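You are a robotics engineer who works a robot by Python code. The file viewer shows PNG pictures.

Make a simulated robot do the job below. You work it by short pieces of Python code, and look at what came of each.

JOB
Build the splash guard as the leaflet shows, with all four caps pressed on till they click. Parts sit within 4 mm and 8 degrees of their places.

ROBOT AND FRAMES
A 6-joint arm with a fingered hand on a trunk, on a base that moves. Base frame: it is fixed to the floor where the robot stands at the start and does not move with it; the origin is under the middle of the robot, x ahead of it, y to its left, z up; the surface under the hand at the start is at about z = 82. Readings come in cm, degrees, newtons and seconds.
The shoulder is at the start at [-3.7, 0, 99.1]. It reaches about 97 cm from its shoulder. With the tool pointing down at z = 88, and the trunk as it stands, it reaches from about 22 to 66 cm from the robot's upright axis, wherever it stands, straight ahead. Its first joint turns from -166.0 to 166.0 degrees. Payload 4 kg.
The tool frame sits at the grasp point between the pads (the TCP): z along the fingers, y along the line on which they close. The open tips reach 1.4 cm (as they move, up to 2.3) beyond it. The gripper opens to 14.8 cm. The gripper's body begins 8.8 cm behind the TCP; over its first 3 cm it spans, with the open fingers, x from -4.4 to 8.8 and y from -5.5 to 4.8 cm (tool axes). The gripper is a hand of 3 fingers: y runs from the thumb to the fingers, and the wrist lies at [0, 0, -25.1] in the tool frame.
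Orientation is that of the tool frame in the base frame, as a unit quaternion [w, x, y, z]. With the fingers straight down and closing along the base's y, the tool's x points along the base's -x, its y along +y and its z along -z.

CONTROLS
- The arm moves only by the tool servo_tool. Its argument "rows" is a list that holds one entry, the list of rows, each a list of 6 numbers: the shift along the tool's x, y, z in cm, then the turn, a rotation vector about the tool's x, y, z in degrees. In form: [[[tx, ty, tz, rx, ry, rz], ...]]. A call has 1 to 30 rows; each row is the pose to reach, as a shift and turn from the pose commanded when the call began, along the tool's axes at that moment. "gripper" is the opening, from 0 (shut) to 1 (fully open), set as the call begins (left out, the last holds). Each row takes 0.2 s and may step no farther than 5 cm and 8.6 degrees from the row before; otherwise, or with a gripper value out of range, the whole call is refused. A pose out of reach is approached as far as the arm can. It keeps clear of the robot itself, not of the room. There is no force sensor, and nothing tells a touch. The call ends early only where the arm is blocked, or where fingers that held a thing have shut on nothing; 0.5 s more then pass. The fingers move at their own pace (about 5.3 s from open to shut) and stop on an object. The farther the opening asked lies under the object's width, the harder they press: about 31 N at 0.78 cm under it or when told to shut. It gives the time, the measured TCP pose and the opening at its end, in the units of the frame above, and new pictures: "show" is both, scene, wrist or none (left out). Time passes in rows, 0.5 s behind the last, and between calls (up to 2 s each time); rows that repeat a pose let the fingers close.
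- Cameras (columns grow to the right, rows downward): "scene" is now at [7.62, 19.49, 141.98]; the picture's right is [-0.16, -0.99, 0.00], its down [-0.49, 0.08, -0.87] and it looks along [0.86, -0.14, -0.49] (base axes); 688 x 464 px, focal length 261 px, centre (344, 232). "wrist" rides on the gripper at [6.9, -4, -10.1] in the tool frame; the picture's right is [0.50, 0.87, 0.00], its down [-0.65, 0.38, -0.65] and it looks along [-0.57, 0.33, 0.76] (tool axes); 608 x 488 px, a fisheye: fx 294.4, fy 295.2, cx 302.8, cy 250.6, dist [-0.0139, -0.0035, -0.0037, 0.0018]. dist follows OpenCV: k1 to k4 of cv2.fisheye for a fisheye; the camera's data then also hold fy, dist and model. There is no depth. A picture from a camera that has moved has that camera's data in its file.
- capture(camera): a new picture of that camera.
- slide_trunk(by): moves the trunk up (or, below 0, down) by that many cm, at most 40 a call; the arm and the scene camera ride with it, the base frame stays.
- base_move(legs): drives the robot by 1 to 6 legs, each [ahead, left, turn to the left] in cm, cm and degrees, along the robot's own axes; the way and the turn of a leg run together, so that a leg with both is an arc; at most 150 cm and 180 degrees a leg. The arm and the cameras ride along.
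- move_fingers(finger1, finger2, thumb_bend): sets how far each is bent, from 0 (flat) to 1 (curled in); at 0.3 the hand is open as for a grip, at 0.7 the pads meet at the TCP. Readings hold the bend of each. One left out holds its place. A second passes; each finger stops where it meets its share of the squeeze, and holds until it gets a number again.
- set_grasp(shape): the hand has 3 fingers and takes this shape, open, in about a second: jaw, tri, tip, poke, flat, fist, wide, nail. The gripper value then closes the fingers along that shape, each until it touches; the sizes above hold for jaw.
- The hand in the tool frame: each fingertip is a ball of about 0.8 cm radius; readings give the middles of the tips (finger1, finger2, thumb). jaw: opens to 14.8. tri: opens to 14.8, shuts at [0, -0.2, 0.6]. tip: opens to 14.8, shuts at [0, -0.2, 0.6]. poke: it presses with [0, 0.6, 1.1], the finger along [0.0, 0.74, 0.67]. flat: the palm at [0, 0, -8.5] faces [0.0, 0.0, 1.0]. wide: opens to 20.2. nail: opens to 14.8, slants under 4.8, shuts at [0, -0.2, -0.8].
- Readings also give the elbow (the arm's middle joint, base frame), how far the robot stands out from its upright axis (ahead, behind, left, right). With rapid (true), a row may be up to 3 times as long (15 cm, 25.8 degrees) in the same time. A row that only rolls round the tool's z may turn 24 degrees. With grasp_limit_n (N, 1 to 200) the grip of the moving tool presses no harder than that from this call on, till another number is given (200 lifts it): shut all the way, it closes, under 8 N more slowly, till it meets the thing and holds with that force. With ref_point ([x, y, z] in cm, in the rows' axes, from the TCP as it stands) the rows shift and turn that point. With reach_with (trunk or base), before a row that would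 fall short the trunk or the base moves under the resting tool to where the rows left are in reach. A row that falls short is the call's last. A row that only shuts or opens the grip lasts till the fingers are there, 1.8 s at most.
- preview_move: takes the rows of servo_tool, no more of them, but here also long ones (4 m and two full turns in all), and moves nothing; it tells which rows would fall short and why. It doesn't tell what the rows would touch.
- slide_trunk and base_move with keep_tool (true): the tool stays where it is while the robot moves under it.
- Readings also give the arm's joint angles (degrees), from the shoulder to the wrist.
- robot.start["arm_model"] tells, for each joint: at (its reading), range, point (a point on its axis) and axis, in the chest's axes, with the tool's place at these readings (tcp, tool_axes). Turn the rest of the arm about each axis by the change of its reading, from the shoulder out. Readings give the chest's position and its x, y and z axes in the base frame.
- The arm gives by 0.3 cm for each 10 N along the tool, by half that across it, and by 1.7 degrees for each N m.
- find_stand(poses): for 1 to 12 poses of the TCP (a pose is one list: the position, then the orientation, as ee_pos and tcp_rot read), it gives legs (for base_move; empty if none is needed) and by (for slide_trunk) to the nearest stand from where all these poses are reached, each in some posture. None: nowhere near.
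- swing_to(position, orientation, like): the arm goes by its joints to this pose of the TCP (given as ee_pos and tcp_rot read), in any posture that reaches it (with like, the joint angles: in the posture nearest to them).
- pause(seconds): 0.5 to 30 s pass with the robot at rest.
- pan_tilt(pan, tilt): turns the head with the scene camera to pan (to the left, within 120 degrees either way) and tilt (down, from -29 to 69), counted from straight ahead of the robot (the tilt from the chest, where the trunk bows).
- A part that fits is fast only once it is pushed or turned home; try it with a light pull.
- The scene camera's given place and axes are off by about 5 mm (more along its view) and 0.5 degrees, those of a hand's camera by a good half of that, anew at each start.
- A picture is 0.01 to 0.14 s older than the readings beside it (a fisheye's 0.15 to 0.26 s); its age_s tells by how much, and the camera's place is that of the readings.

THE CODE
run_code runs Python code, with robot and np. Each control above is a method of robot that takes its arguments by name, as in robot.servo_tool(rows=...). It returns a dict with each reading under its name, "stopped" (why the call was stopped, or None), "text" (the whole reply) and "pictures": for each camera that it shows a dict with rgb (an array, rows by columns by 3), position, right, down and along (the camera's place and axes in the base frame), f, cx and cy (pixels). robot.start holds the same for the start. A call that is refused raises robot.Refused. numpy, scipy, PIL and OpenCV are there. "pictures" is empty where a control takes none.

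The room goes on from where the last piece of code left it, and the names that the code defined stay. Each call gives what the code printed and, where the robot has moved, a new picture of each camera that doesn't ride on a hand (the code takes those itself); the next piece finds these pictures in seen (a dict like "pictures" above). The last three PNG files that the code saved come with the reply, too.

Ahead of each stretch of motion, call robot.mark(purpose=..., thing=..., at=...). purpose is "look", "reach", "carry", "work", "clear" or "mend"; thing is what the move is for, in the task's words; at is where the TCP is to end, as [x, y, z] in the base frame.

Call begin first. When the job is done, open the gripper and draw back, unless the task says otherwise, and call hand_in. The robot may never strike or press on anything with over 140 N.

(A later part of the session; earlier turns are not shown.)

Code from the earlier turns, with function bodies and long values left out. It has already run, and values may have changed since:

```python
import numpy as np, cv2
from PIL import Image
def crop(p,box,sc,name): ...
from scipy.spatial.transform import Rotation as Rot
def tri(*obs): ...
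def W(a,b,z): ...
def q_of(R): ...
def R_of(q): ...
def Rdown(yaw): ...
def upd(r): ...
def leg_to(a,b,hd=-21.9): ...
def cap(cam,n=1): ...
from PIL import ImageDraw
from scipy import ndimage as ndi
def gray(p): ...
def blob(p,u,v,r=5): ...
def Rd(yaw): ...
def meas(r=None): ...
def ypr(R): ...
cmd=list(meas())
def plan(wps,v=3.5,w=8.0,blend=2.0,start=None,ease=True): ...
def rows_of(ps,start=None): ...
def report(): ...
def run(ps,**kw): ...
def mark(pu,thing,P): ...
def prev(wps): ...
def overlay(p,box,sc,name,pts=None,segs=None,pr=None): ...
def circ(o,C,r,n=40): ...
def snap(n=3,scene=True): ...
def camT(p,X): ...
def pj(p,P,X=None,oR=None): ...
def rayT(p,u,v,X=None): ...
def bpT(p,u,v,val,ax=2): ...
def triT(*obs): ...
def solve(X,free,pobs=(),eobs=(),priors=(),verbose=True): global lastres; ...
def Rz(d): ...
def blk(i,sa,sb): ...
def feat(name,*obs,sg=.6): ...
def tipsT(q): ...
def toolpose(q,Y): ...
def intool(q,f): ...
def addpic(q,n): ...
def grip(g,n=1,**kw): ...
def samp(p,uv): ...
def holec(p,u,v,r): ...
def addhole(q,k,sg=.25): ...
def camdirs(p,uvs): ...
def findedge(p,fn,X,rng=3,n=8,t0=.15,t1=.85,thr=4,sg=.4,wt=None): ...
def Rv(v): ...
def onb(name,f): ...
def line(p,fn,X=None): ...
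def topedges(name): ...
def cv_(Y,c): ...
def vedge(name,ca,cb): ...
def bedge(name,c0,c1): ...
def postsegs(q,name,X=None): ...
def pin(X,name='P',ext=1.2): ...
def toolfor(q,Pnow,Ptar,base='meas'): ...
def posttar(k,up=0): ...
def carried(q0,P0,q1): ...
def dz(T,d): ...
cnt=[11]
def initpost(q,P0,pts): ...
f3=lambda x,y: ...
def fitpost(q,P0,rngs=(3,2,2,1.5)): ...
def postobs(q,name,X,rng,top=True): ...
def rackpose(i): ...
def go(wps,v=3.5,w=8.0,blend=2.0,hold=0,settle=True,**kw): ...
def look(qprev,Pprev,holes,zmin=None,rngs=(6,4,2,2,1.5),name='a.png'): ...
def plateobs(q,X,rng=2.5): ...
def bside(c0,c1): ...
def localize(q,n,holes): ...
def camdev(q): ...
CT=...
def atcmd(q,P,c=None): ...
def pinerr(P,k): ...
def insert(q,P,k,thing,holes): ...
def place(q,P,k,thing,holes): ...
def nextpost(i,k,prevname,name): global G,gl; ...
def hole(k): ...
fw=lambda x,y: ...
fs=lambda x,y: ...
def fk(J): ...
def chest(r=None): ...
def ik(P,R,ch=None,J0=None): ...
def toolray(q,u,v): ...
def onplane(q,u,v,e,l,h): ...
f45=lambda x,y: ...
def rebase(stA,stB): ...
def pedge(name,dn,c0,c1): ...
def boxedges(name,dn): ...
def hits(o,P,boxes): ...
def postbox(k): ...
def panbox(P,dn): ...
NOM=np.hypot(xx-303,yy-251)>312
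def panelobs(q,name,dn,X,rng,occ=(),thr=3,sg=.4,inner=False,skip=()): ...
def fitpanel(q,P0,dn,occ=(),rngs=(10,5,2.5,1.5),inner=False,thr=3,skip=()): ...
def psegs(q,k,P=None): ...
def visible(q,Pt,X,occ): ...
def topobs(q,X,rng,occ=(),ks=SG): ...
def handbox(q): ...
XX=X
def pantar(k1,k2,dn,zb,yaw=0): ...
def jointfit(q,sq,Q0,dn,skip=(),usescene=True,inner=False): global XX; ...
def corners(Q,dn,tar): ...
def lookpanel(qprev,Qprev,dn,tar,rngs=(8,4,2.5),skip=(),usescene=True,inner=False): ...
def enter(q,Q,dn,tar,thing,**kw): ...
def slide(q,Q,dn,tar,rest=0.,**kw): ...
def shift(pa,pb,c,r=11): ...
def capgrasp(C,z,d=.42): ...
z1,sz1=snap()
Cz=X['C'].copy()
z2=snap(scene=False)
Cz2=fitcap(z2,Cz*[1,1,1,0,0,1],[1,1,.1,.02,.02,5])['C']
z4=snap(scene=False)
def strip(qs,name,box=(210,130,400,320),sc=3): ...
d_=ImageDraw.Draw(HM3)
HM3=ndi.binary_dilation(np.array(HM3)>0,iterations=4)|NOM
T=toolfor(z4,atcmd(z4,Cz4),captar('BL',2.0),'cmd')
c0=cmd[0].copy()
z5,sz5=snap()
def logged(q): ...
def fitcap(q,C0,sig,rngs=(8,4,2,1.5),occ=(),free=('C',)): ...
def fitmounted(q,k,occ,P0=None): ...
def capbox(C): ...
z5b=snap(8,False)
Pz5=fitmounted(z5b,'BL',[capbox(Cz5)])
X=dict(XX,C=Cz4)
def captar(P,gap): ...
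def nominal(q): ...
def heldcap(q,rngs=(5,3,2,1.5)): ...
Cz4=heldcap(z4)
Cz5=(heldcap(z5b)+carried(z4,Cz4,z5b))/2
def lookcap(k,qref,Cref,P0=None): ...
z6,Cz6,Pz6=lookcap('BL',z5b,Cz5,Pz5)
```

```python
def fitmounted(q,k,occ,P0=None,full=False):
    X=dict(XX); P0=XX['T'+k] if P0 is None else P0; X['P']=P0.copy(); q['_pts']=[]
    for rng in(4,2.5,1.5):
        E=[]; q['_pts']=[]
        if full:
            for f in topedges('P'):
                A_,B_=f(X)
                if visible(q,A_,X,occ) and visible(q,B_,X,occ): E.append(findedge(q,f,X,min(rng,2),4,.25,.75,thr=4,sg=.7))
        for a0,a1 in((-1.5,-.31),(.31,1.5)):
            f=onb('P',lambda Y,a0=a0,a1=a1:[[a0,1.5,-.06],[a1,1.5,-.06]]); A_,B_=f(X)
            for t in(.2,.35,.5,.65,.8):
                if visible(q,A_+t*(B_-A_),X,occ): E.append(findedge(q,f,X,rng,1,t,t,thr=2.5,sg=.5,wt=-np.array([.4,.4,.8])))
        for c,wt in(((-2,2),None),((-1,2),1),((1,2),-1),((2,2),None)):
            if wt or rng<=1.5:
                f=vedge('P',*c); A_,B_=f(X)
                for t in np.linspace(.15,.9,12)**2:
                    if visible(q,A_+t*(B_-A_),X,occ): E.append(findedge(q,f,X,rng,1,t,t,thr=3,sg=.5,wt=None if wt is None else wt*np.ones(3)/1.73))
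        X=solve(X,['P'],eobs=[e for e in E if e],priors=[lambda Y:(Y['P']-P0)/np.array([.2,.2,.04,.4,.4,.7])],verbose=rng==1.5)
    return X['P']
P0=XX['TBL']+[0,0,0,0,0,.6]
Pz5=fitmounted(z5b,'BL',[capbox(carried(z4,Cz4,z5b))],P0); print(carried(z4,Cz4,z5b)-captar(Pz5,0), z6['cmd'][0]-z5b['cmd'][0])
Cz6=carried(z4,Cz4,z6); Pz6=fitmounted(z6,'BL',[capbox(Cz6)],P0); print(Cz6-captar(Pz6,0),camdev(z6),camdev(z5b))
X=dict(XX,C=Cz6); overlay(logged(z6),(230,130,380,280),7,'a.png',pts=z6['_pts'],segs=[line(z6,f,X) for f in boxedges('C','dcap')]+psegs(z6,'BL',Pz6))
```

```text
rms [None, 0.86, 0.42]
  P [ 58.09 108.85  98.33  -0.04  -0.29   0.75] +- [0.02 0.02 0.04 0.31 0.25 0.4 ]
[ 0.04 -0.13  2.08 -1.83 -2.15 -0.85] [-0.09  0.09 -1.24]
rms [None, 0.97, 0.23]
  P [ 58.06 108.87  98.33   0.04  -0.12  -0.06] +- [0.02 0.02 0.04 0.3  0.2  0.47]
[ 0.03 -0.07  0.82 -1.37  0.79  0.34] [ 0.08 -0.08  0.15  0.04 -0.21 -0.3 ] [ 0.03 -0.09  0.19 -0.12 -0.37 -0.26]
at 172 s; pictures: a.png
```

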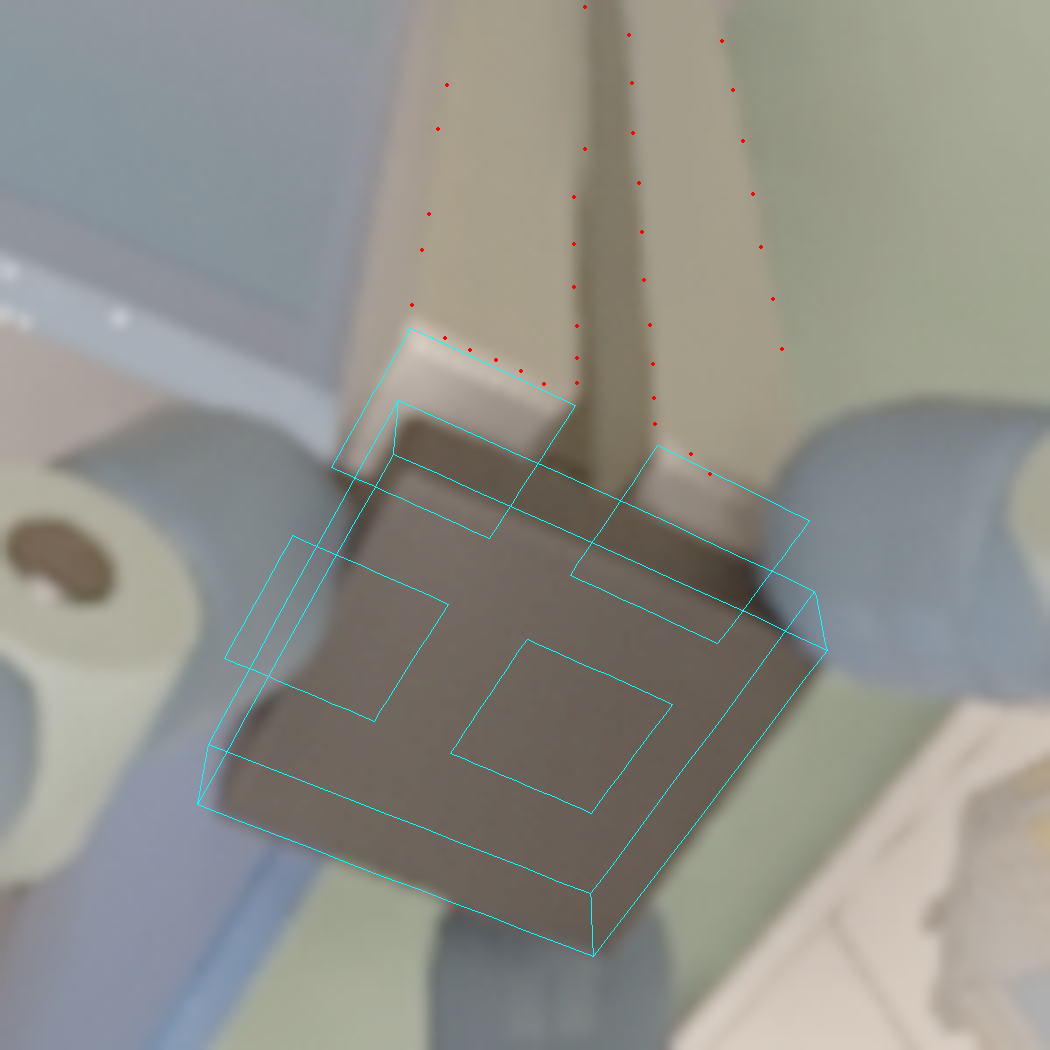

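```python
Cz6=fitcap(z6,Cz6,[.2,.2,.07,1,1,3],(3,2,1.5))['C']; print(Cz6-captar(Pz6,0))
c0=cmd[0].copy(); R1=Rv([.3,-1.2,-.4])@cmd[1]
mark("work","first cap",c0-[0,0,1.0])
run([(c0+[-.08,.04,-z_],R1) for z_ in(.05,.25,.5,.7,.85,.85)])
z7,Cz7,Pz7=lookcap('BL',z6,Cz6,P0); print(camdev(z7))
```

```text
rms [None, 0.45, 0.49]
  C [ 58.18 108.8   99.74  -0.49   1.6    0.78] +- [0.02 0.03 0.04 0.49 0.67 0.38]
[ 0.12 -0.08  0.82 -0.49  1.6   0.84]
t 173.5 tcp [ 58.14 108.87  99.1 ] ypr [-91.94  -0.93  -1.07] | err [-0.05 -0.07  0.16] [ 0.23 -0.25  0.28] | w 3.36 tips [[2.12, 1.3, 0.53], [-1.93, 1.19, 0.5], [0.04, -2.14, 0.43]] J [-35.1, 21.0, 0.0, 74.2, -8.3, 75.4, 39.3] trunk [-14.0, 17.7] stop None
[] [24, 2, 2] n [-0.    0.03  0.17  0.02  0.01 -0.11]
rigid [ 58.04 108.84  99.05   0.06   0.3    0.8 ]
rms [None, 0.48, 0.47]
  C [ 58.05 108.84  99.1    0.99   0.8    1.27] +- [0.02 0.03 0.04 0.49 0.62 0.37]
rms [None, 0.85, 0.32]
  P [ 58.04 108.86  98.32   0.07  -0.25  -0.01] +- [0.02 0.02 0.04 0.31 0.22 0.5 ]
cap-post [ 0.02 -0.03  0.18  0.99  0.8   1.29] rigid [ 0.01 -0.02  0.14  0.06  0.3   0.81]
[ 0.02 -0.08  0.31  0.29 -0.3   0.11]
at 174 s; pictures: scene, a.png
```

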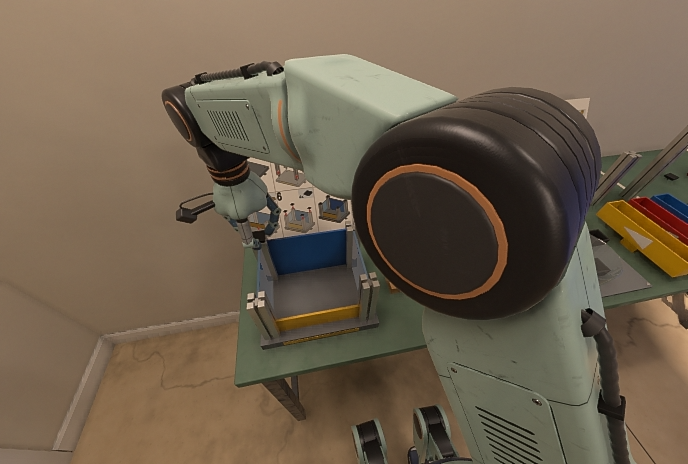

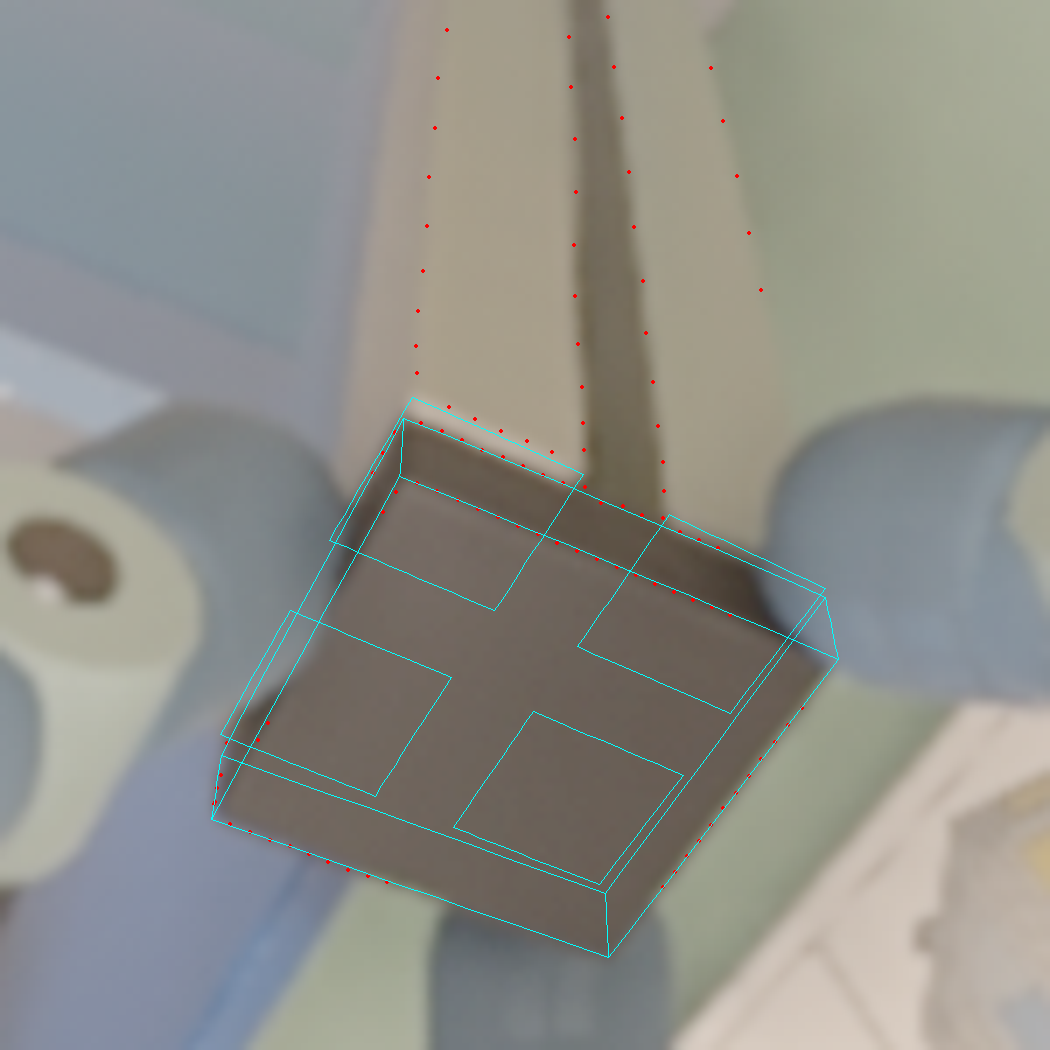

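```python
c0=cmd[0].copy(); R1=Rz(-.6)@cmd[1]
run([(c0-[0,0,z_],R1) for z_ in(.1,.3,.5,.6,.6)],grasp_limit_n=16)
z8,Cz8,Pz8=lookcap('BL',z7,Cz7,P0); print(camdev(z8))
strip([logged(z7),logged(z8)],'b.png',(250,150,370,270),6)
```

```text
t 174.8 tcp [ 58.1  108.82  99.15] ypr [-92.87  -1.23  -1.44] | err [-0.09 -0.11  0.81] [-0.1  -0.56 -0.08] | w 3.52 tips [[1.96, 1.17, 0.34], [-1.93, 1.19, 0.5], [0.01, -2.03, 0.48]] J [-35.2, 21.2, 0.0, 74.2, -8.7, 75.1, 40.5] trunk [-14.0, 17.7] stop None
[] [24, 2, 2] n [ 0.    0.1  -0.01  0.07 -0.   -0.07]
rigid [ 58.12 108.87  98.91   0.64   0.56   0.33]
rms [None, 0.53, 0.74]
  C [ 58.21 108.83  99.05   0.64   0.63   0.43] +- [0.01 0.03 0.04 0.46 0.56 0.35]
rms [None, 0.77, 0.58]
  P [ 58.17 108.89  98.31  -0.21   0.07  -0.57] +- [0.02 0.02 0.04 0.32 0.23 0.57]
cap-post [ 0.03 -0.07  0.13  0.64  0.63  1.  ] rigid [-0.06 -0.02  0.    0.64  0.56  0.91]
[ 0.09 -0.05  0.73 -0.06 -0.54 -0.23]
at 175 s; pictures: scene, a.png, b.png
```

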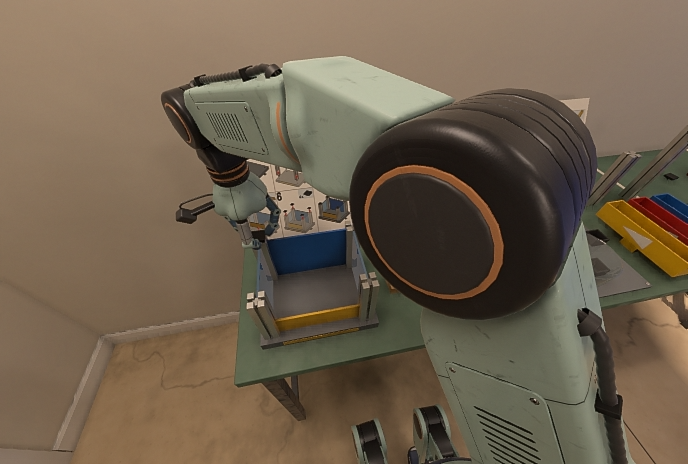

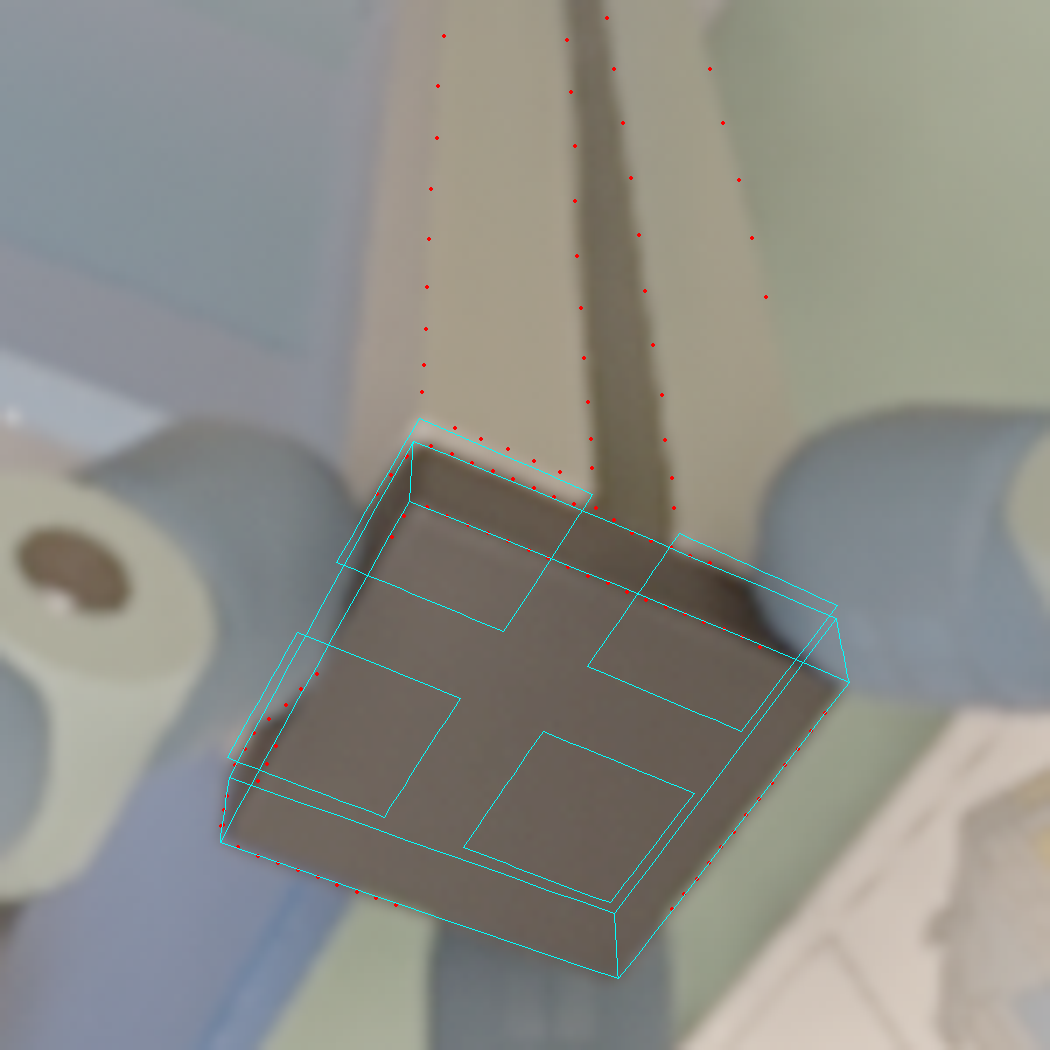

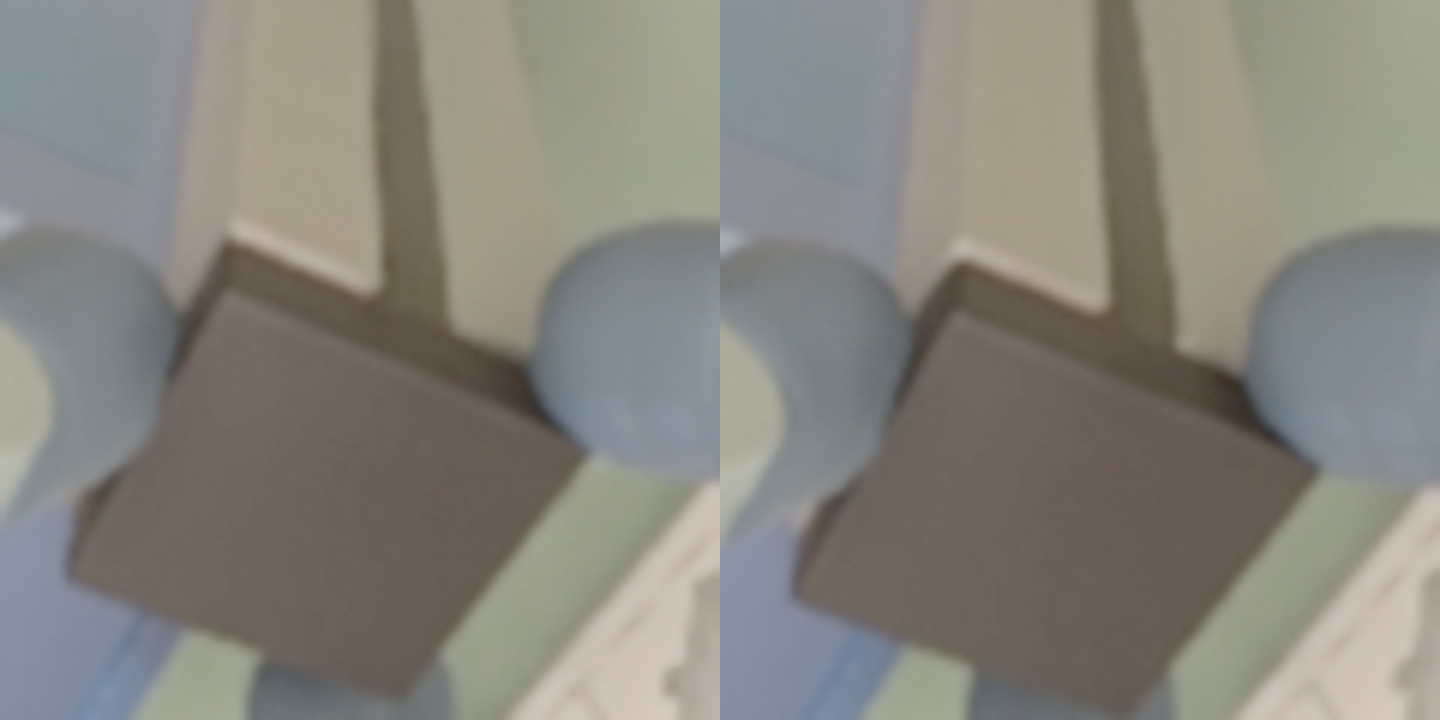

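```python
c0=cmd[0].copy(); R1=cmd[1]
run([(c0+[0,0,z_],R1) for z_ in(.4,.75,1.0,1.2,1.2,1.2)],grasp_limit_n=10)
z9,Cz9,Pz9=lookcap('BL',z7,Cz7,P0); print(camdev(z9))
strip([logged(z8),logged(z9)],'b.png',(250,90,370,270),6)
```

```text
t 176.1 tcp [ 58.08 108.86  99.43] ypr [-93.02  -0.68  -1.61] | err [-0.11 -0.08 -0.11] [-0.25 -0.02 -0.25] | w 3.41 tips [[1.98, 1.32, 0.48], [-1.93, 1.19, 0.5], [-0.01, -2.17, 0.49]] J [-35.3, 21.2, 0.0, 73.4, -8.6, 76.4, 40.5] trunk [-14.0, 17.7] stop None
[] [23, 2, 2] n [-0.05  0.07 -0.    0.05  0.05 -0.18]
rigid [ 58.12 108.82  99.36   0.6    1.08   0.21]
rms [None, 0.46, 0.37]
  C [ 58.15 108.82  99.35   1.42   1.    -1.22] +- [0.01 0.03 0.04 0.48 0.59 0.36]
rms [None, 0.83, 0.56]
  P [ 58.24 108.75  98.33   0.06  -0.08  -0.33] +- [0.02 0.02 0.04 0.3  0.2  0.53]
cap-post [-0.09  0.07  0.42  1.42  1.   -0.9 ] rigid [-0.12  0.08  0.43  0.6   1.08  0.54]
[ 0.09 -0.09 -0.03 -0.11 -0.02 -0.34]
at 176 s; pictures: scene, a.png, b.png
```

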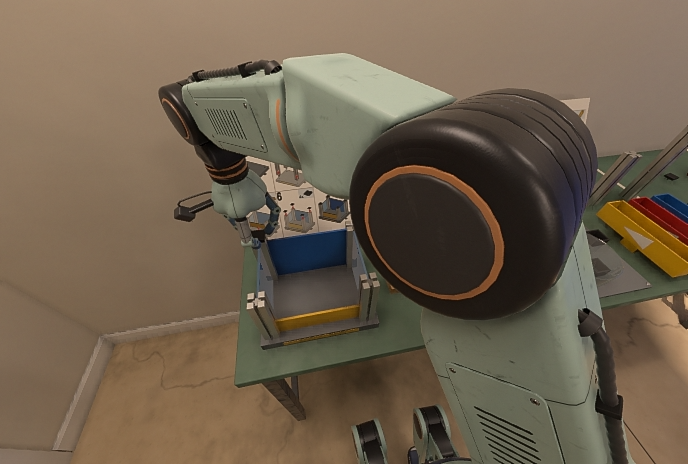

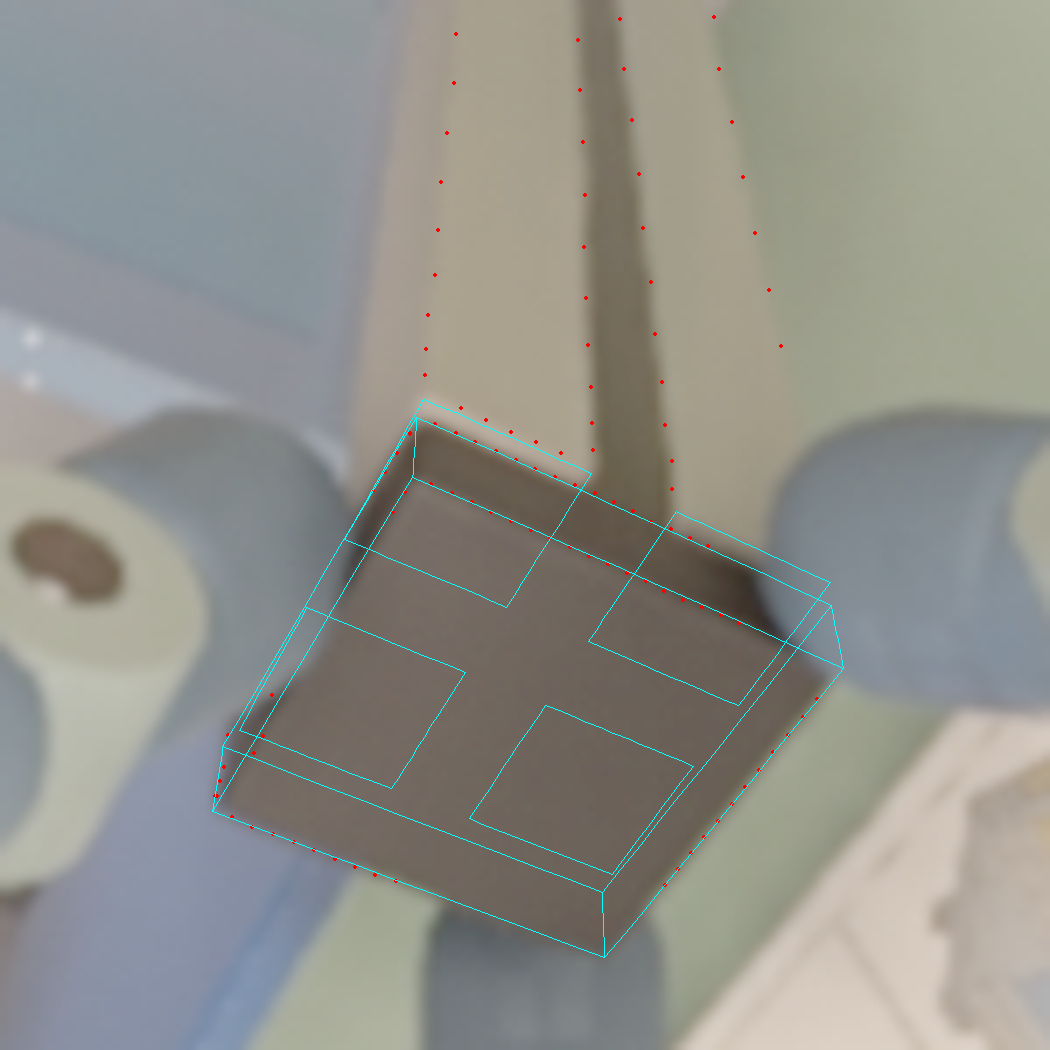

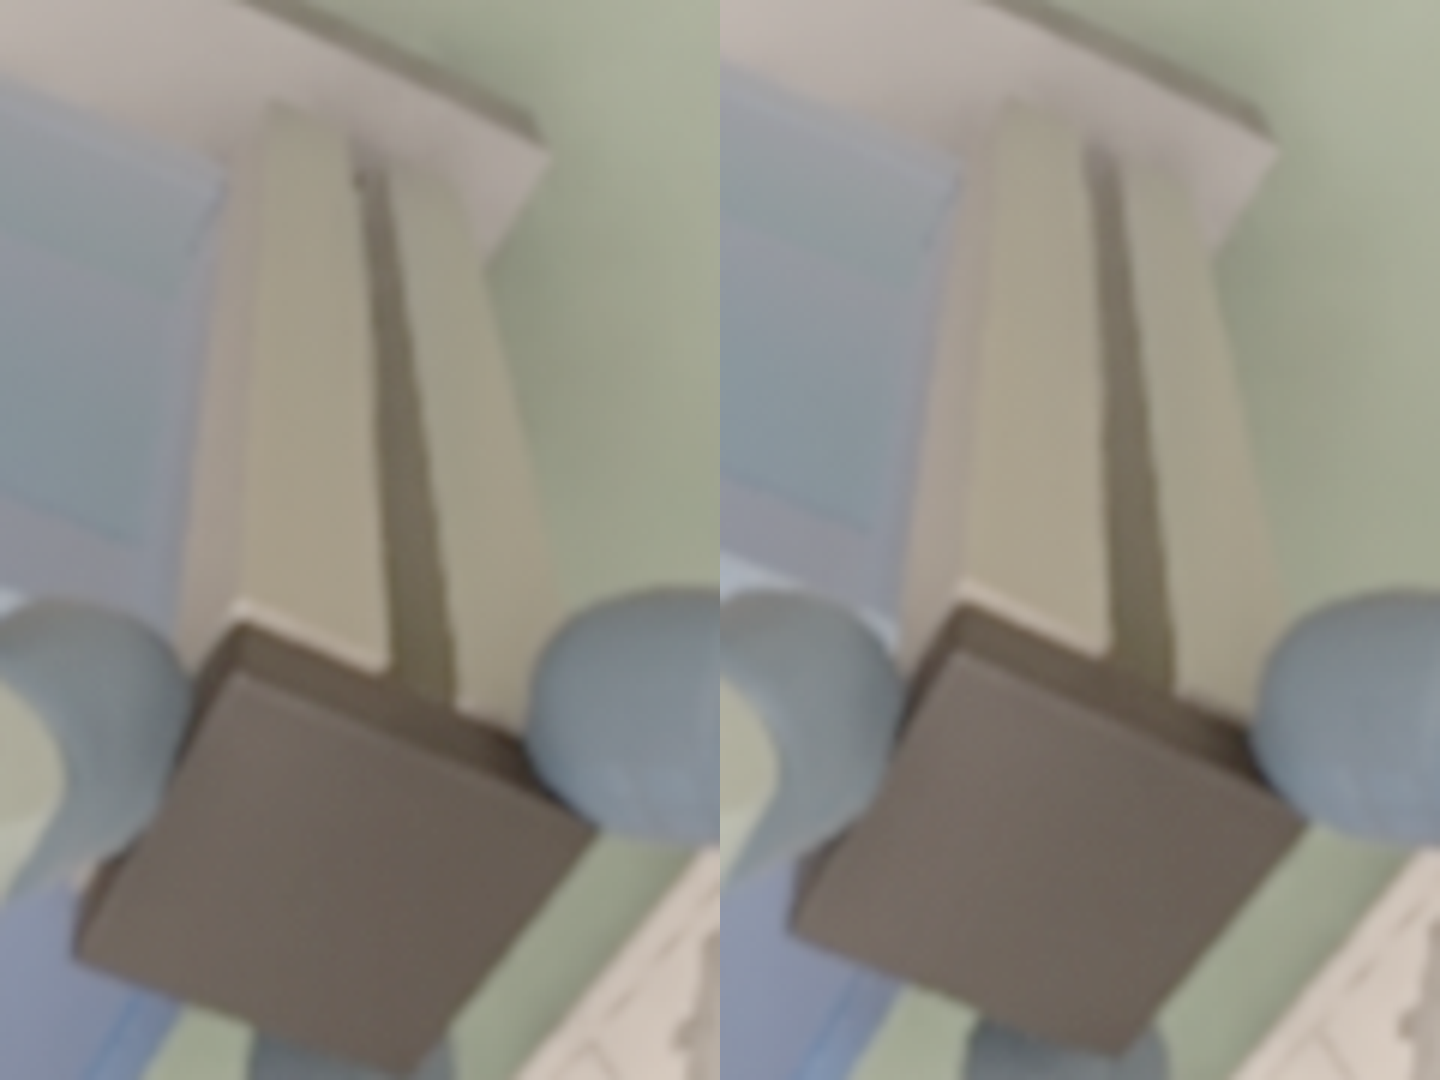

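```python
c0=cmd[0].copy(); R1=cmd[1]
run([(c0-[.03,0,z_],R1) for z_ in(.3,.6)]); grip(.3)
Pp_=np.array([58.05,108.93,101.6])
go([(cmd[0]+[0,0,1.6],None),(Pp_,-89.7)],v=1.3,blend=.5,hold=1)
def lookfree(k,C0,mask,name='a.png'):
    cnt[0]+=1; q=snap(6,False); q['mask']=mask; localize(q,'w%d'%cnt[0],[])
    C=fitcap(q,C0,[.2,.2,.2,.7,.7,3],(5,3,2,1.5))['C']; P=fitmounted(q,k,[capbox(C)],XX['T'+k]); X=dict(XX,C=C); print('cap-post',C-captar(P,0),camdev(q))
    overlay(logged(q),(230,110,380,280),6,name,pts=q['_cp']+q['_pts'],segs=[line(q,f,X) for f in boxedges('C','dcap')]); return q,C,P
za,Ca_,Pa_=lookfree('BL',captar(P0,.15),HM3)
grip(0,grasp_limit_n=200)
zb=snap(6,False)
strip([logged(za),logged(zb)],'b.png',(250,110,370,270),6)
```

```text
t 177.1 tcp [ 58.29 108.74  99.22] ypr [-93.02  -1.11  -1.21] | err [ 0.13 -0.2   0.28] [-0.26 -0.44  0.15] | w 3.36 tips [[1.98, 1.32, 0.48], [-1.93, 1.19, 0.5], [-0.01, -2.17, 0.49]] J [-35.2, 20.9, 0.0, 74.4, -8.5, 75.2, 40.5] trunk [-14.0, 17.7] stop None
t 178.1 tcp [ 58.23 108.81  98.84] ypr [-93.02  -0.91  -1.49] | err [ 0.07 -0.13 -0.1 ] [-0.26 -0.24 -0.13] | w 4.29 tips [[2.4, 1.52, 0.51], [-2.44, 1.45, 0.56], [-0.05, -2.81, 0.44]] J [-35.2, 21.1, 0.0, 74.5, -8.6, 75.2, 40.5] trunk [-14.0, 17.7] stop None
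t 179.6 tcp [ 58.07 108.82 101.52] ypr [-89.7   -0.29  -0.19] | err [ 0.02 -0.11 -0.08] [-0.   -0.29 -0.19] | w 4.62 tips [[2.62, 1.5, 0.5], [-2.56, 1.45, 0.57], [-0.01, -3.09, 0.46]] J [-35.0, 20.2, 0.0, 71.4, -7.1, 78.9, 36.4] trunk [-14.0, 17.7] stop None
[] [24, 2, 2] n [ 0.01  0.19  0.16  0.1  -0.   -0.13]
rms [None, 0.44, 0.65]
  C [ 58.12 108.81  99.     0.91   0.57  -1.47] +- [0.02 0.03 0.06 0.65 0.62 0.39]
rms [None, 0.4, 1.13]
  P [ 58.06 108.91  98.31  -0.12  -0.09  -2.24] +- [0.02 0.02 0.04 0.29 0.24 0.48]
cap-post [ 0.05 -0.1   0.09  0.91  0.57  0.77] [-0.   -0.1   0.02 -0.29 -0.37 -0.29]
t 182.1 tcp [ 58.08 108.82 101.51] ypr [-89.86  -0.29  -0.19] | err [ 0.03 -0.11 -0.09] [-0.16 -0.29 -0.19] | w 0.28 tips [[1.14, 0.66, 0.46], [-0.45, 0.39, 0.53], [-0.01, -0.71, 0.67]] J [-35.0, 20.3, 0.0, 71.4, -7.1, 78.9, 36.4] trunk [-14.0, 17.7] stop None
at 182 s; pictures: scene, a.png, b.png
```

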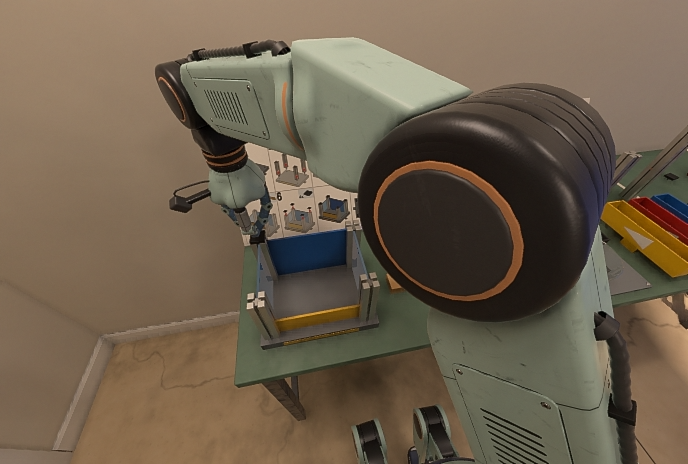

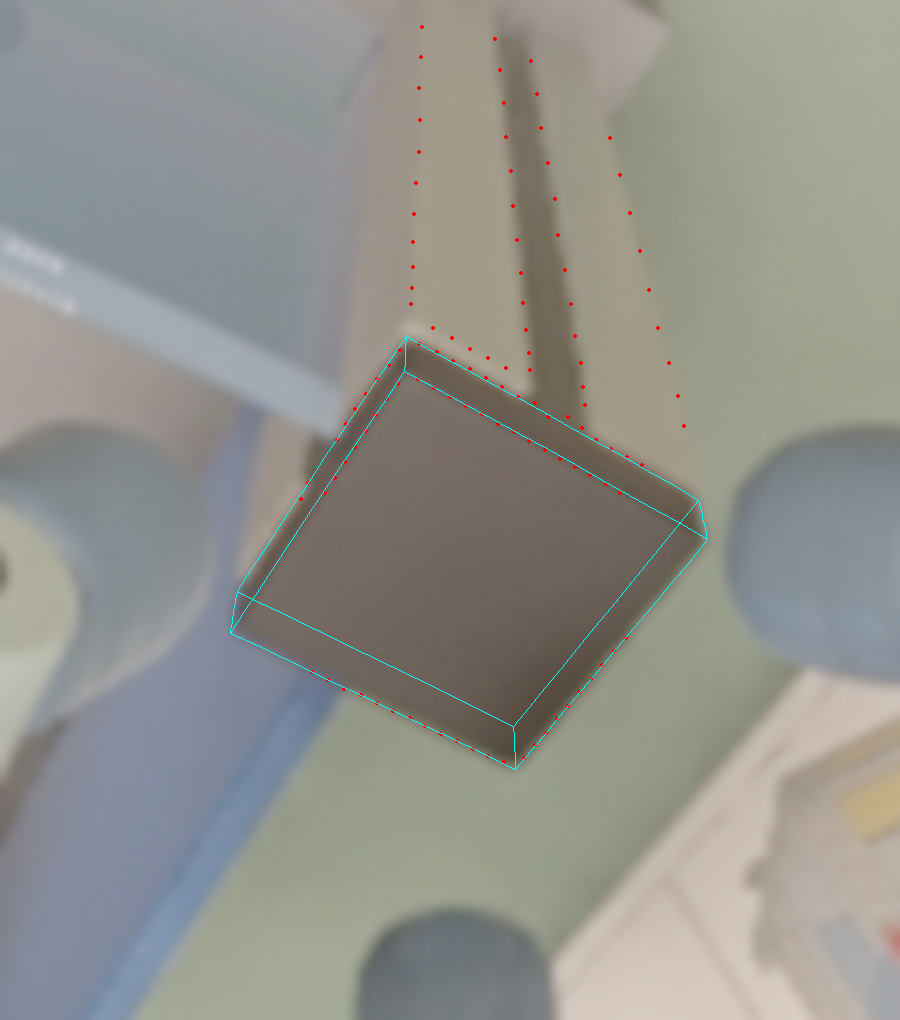

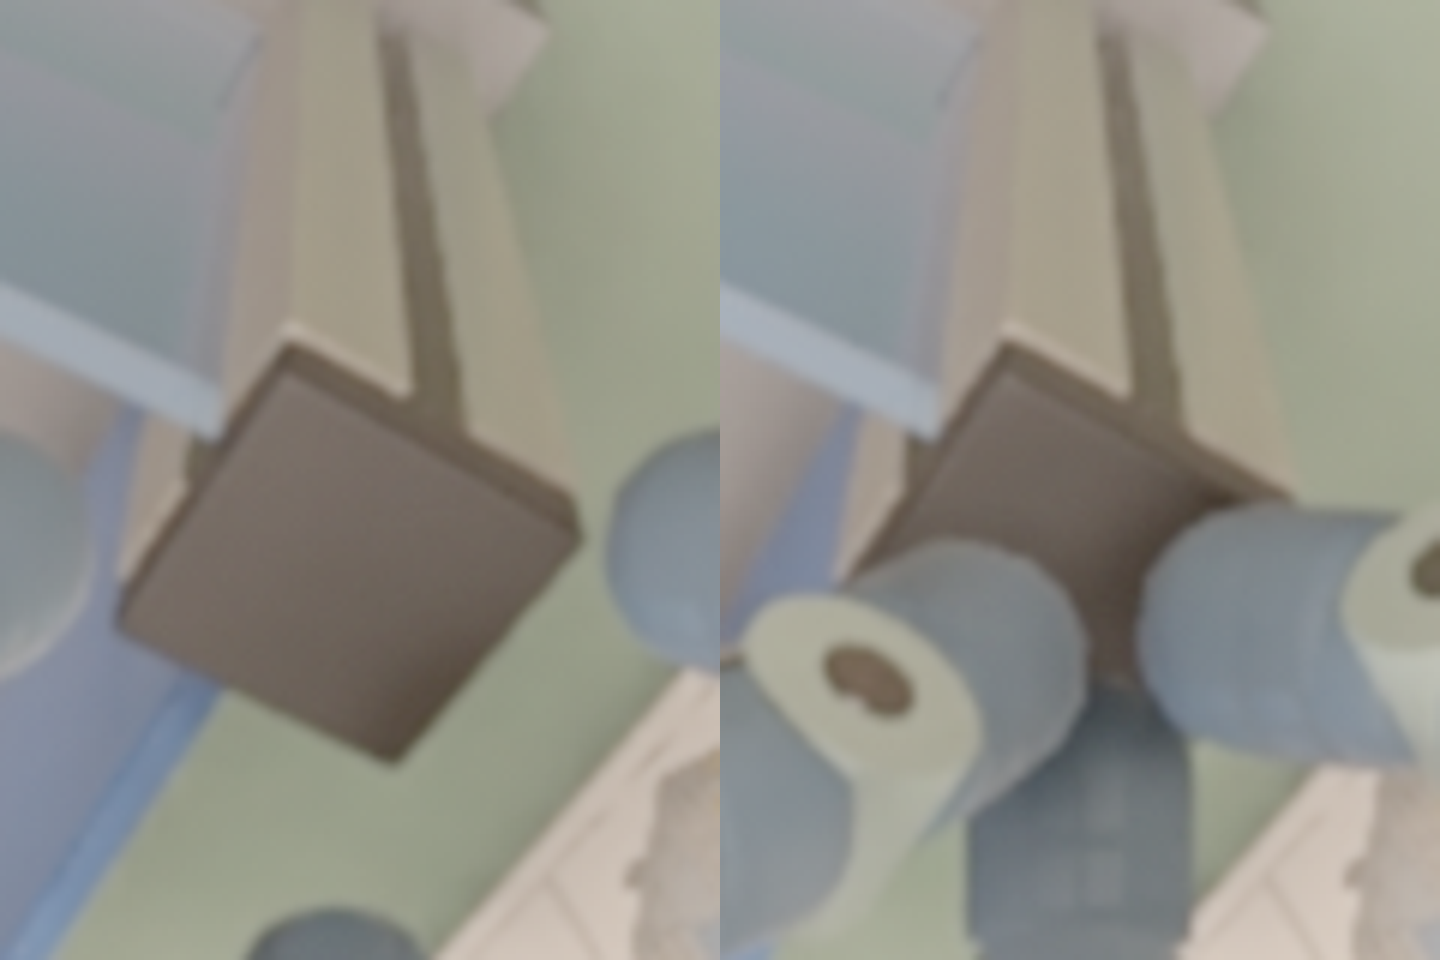

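```python
Rp=Rd(-89.7); mark("work","first cap",(58.0,108.8,98.7))
run([(np.array([58.0,108.8,z_]),Rp) for z_ in(101,100.4,99.9,99.4,99.0,98.7,98.7)])
zc=snap(6,False)
go([(Pp_,Rp)],v=1.3,hold=1)
zd=snap(6,False)
strip([logged(zb),logged(zc),logged(zd)],'b.png',(255,110,365,270),5)
```

```text
t 183.7 tcp [ 57.92 108.37 100.52] ypr [-89.86  -0.89   0.09] | err [-0.08 -0.43  1.82] [-0.16 -0.89  0.09] | w 0.0 tips [[0.51, 0.33, 0.49], [-0.37, 0.48, 0.46], [0.02, -0.48, 0.53]] J [-34.6, 20.0, 0.0, 73.7, -7.2, 76.3, 36.4] trunk [-14.0, 17.7] stop None
t 185.6 tcp [ 58.04 108.7  101.54] ypr [-90.02  -0.38  -0.26] | err [-0.01 -0.23 -0.06] [-0.32 -0.38 -0.26] | w 0.05 tips [[0.82, 0.28, 0.5], [-0.37, 0.43, 0.65], [-0.04, -0.73, 0.44]] J [-34.9, 20.2, 0.0, 71.5, -7.1, 78.8, 36.3] trunk [-14.0, 17.7] stop None
at 186 s; pictures: scene, b.png
```

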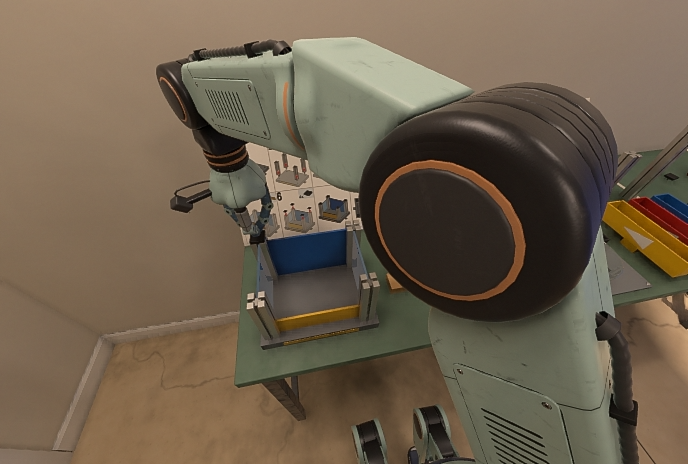

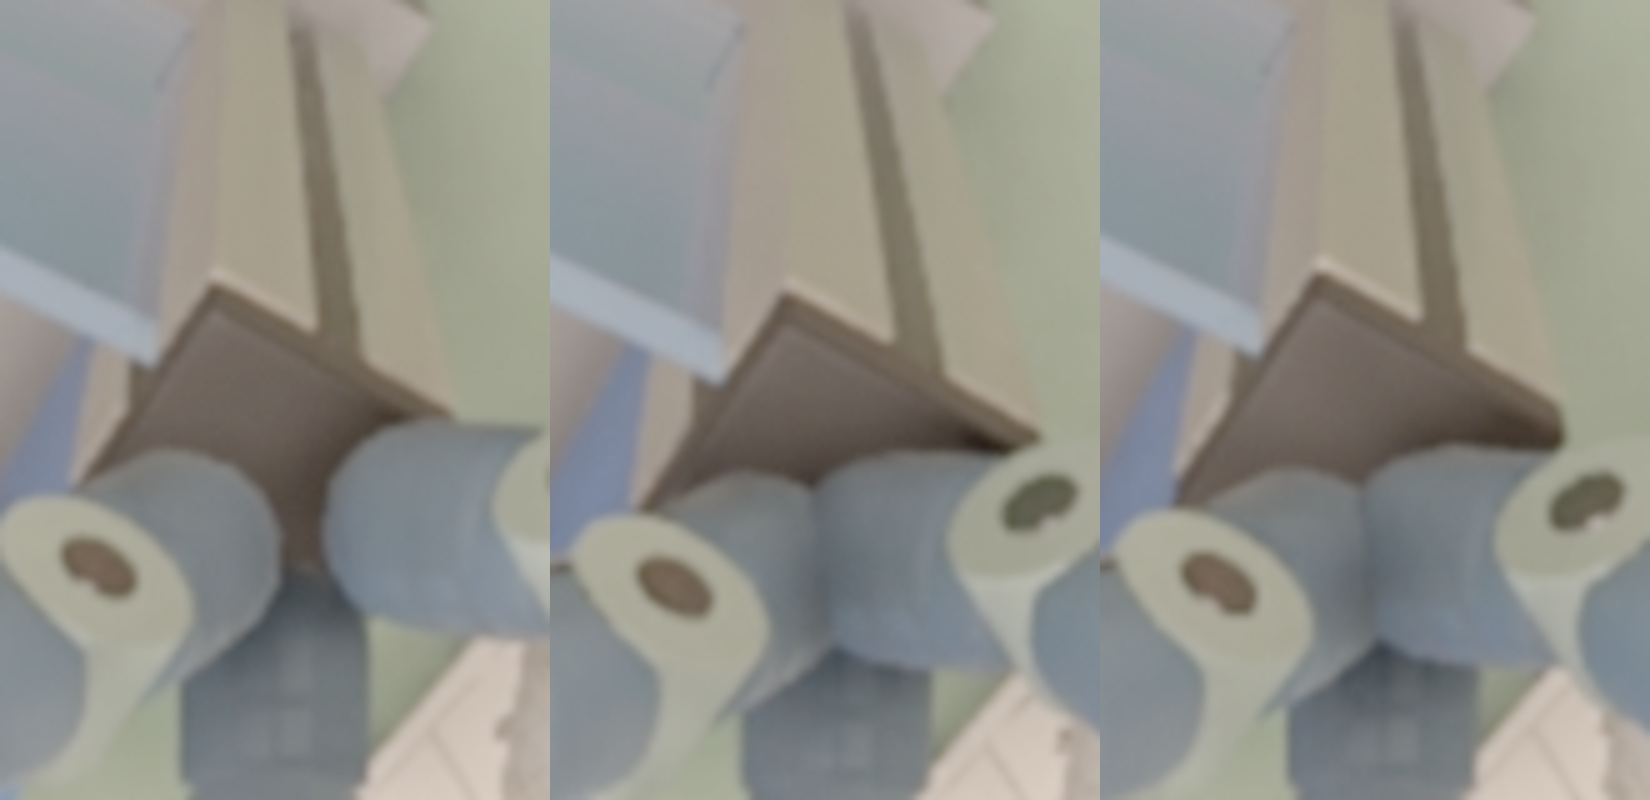

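```python
mark("work","first cap",(58.4,108.95,99.45))
grip(.3)
go([((58.4,108.95,100.8),-91.2),((58.4,108.95,99.45),-91.2)],v=1.0,blend=.4,settle=False)
grip(0,2,grasp_limit_n=8)
ze=snap(6,False)
go([(cmd[0]+[0,0,.55],None)],v=.3,hold=1)
zf=snap(6,False)
strip([logged(ze),logged(zf)],'b.png',(250,90,370,270),6)
for q_,n in((ze,'ze'),(zf,'zf')):
    q_['mask']=HM3; localize(q_,n,[]); C=fitcap(q_,nominal(q_)-[0,0,.22,0,0,0],[.3,.3,.15,1,1,4],(5,3,2,1.5))['C']; print(C-nominal(q_),camdev(q_))
```

```text
t 186.6 tcp [ 58.05 108.71 101.53] ypr [-90.02  -0.38  -0.26] | err [ 0.   -0.22 -0.07] [-0.32 -0.38 -0.26] | w 4.75 tips [[2.73, 1.53, 0.48], [-2.74, 1.74, 0.55], [0.07, -3.22, 0.6]] J [-34.9, 20.2, 0.0, 71.5, -7.1, 78.8, 36.3] trunk [-14.0, 17.7] stop None
t 187.9 tcp [ 58.43 108.86  99.33] ypr [-91.36  -0.31  -0.36] | err [ 0.03 -0.09 -0.12] [-0.16 -0.31 -0.36] | w 4.54 tips [[2.61, 1.5, 0.5], [-2.64, 1.52, 0.59], [0.01, -2.97, 0.65]] J [-34.5, 21.4, 0.0, 73.1, -7.1, 76.0, 37.6] trunk [-14.0, 17.7] stop None
t 189.3 tcp [ 58.44 108.87  99.32] ypr [-91.36  -0.31  -0.36] | err [ 0.04 -0.08 -0.13] [-0.16 -0.31 -0.36] | w 3.47 tips [[2.07, 1.26, 0.5], [-2.09, 1.2, 0.52], [-0.05, -2.39, 0.56]] J [-34.5, 21.3, 0.0, 73.2, -7.1, 76.0, 37.6] trunk [-14.0, 17.7] stop None
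t 190.9 tcp [ 58.38 108.7   99.96] ypr [-91.36  -0.31  -0.36] | err [-0.02 -0.25 -0.04] [-0.16 -0.31 -0.36] | w 3.33 tips [[2.07, 1.26, 0.5], [-2.04, 1.24, 0.64], [0.01, -2.44, 0.63]] J [-34.5, 21.0, 0.0, 72.8, -7.1, 76.7, 37.5] trunk [-14.0, 17.7] stop None
[] [27, 2, 2] n [-0.08  0.03  0.06  0.02  0.07 -0.15]
rms [None, 0.42, 0.64]
  C [ 58.3  108.91  99.1    0.64   0.92  -1.11] +- [0.02 0.03 0.05 0.54 0.71 0.43]
[ 0.04  0.01 -0.1   0.93  1.14  0.21] [ 0.13 -0.06 -0.07 -0.3  -0.22 -0.12]
[] [26, 2, 2] n [-0.    0.16 -0.02  0.1   0.   -0.14]
rms [None, 0.42, 0.71]
  C [ 58.22 108.72  99.66   1.22   0.8   -1.24] +- [0.02 0.03 0.05 0.53 0.67 0.4 ]
[ 0.04 -0.01 -0.13  1.43  1.05  0.07] [ 0.06 -0.23 -0.02 -0.21 -0.24 -0.11]
at 191 s; pictures: scene, b.png
```

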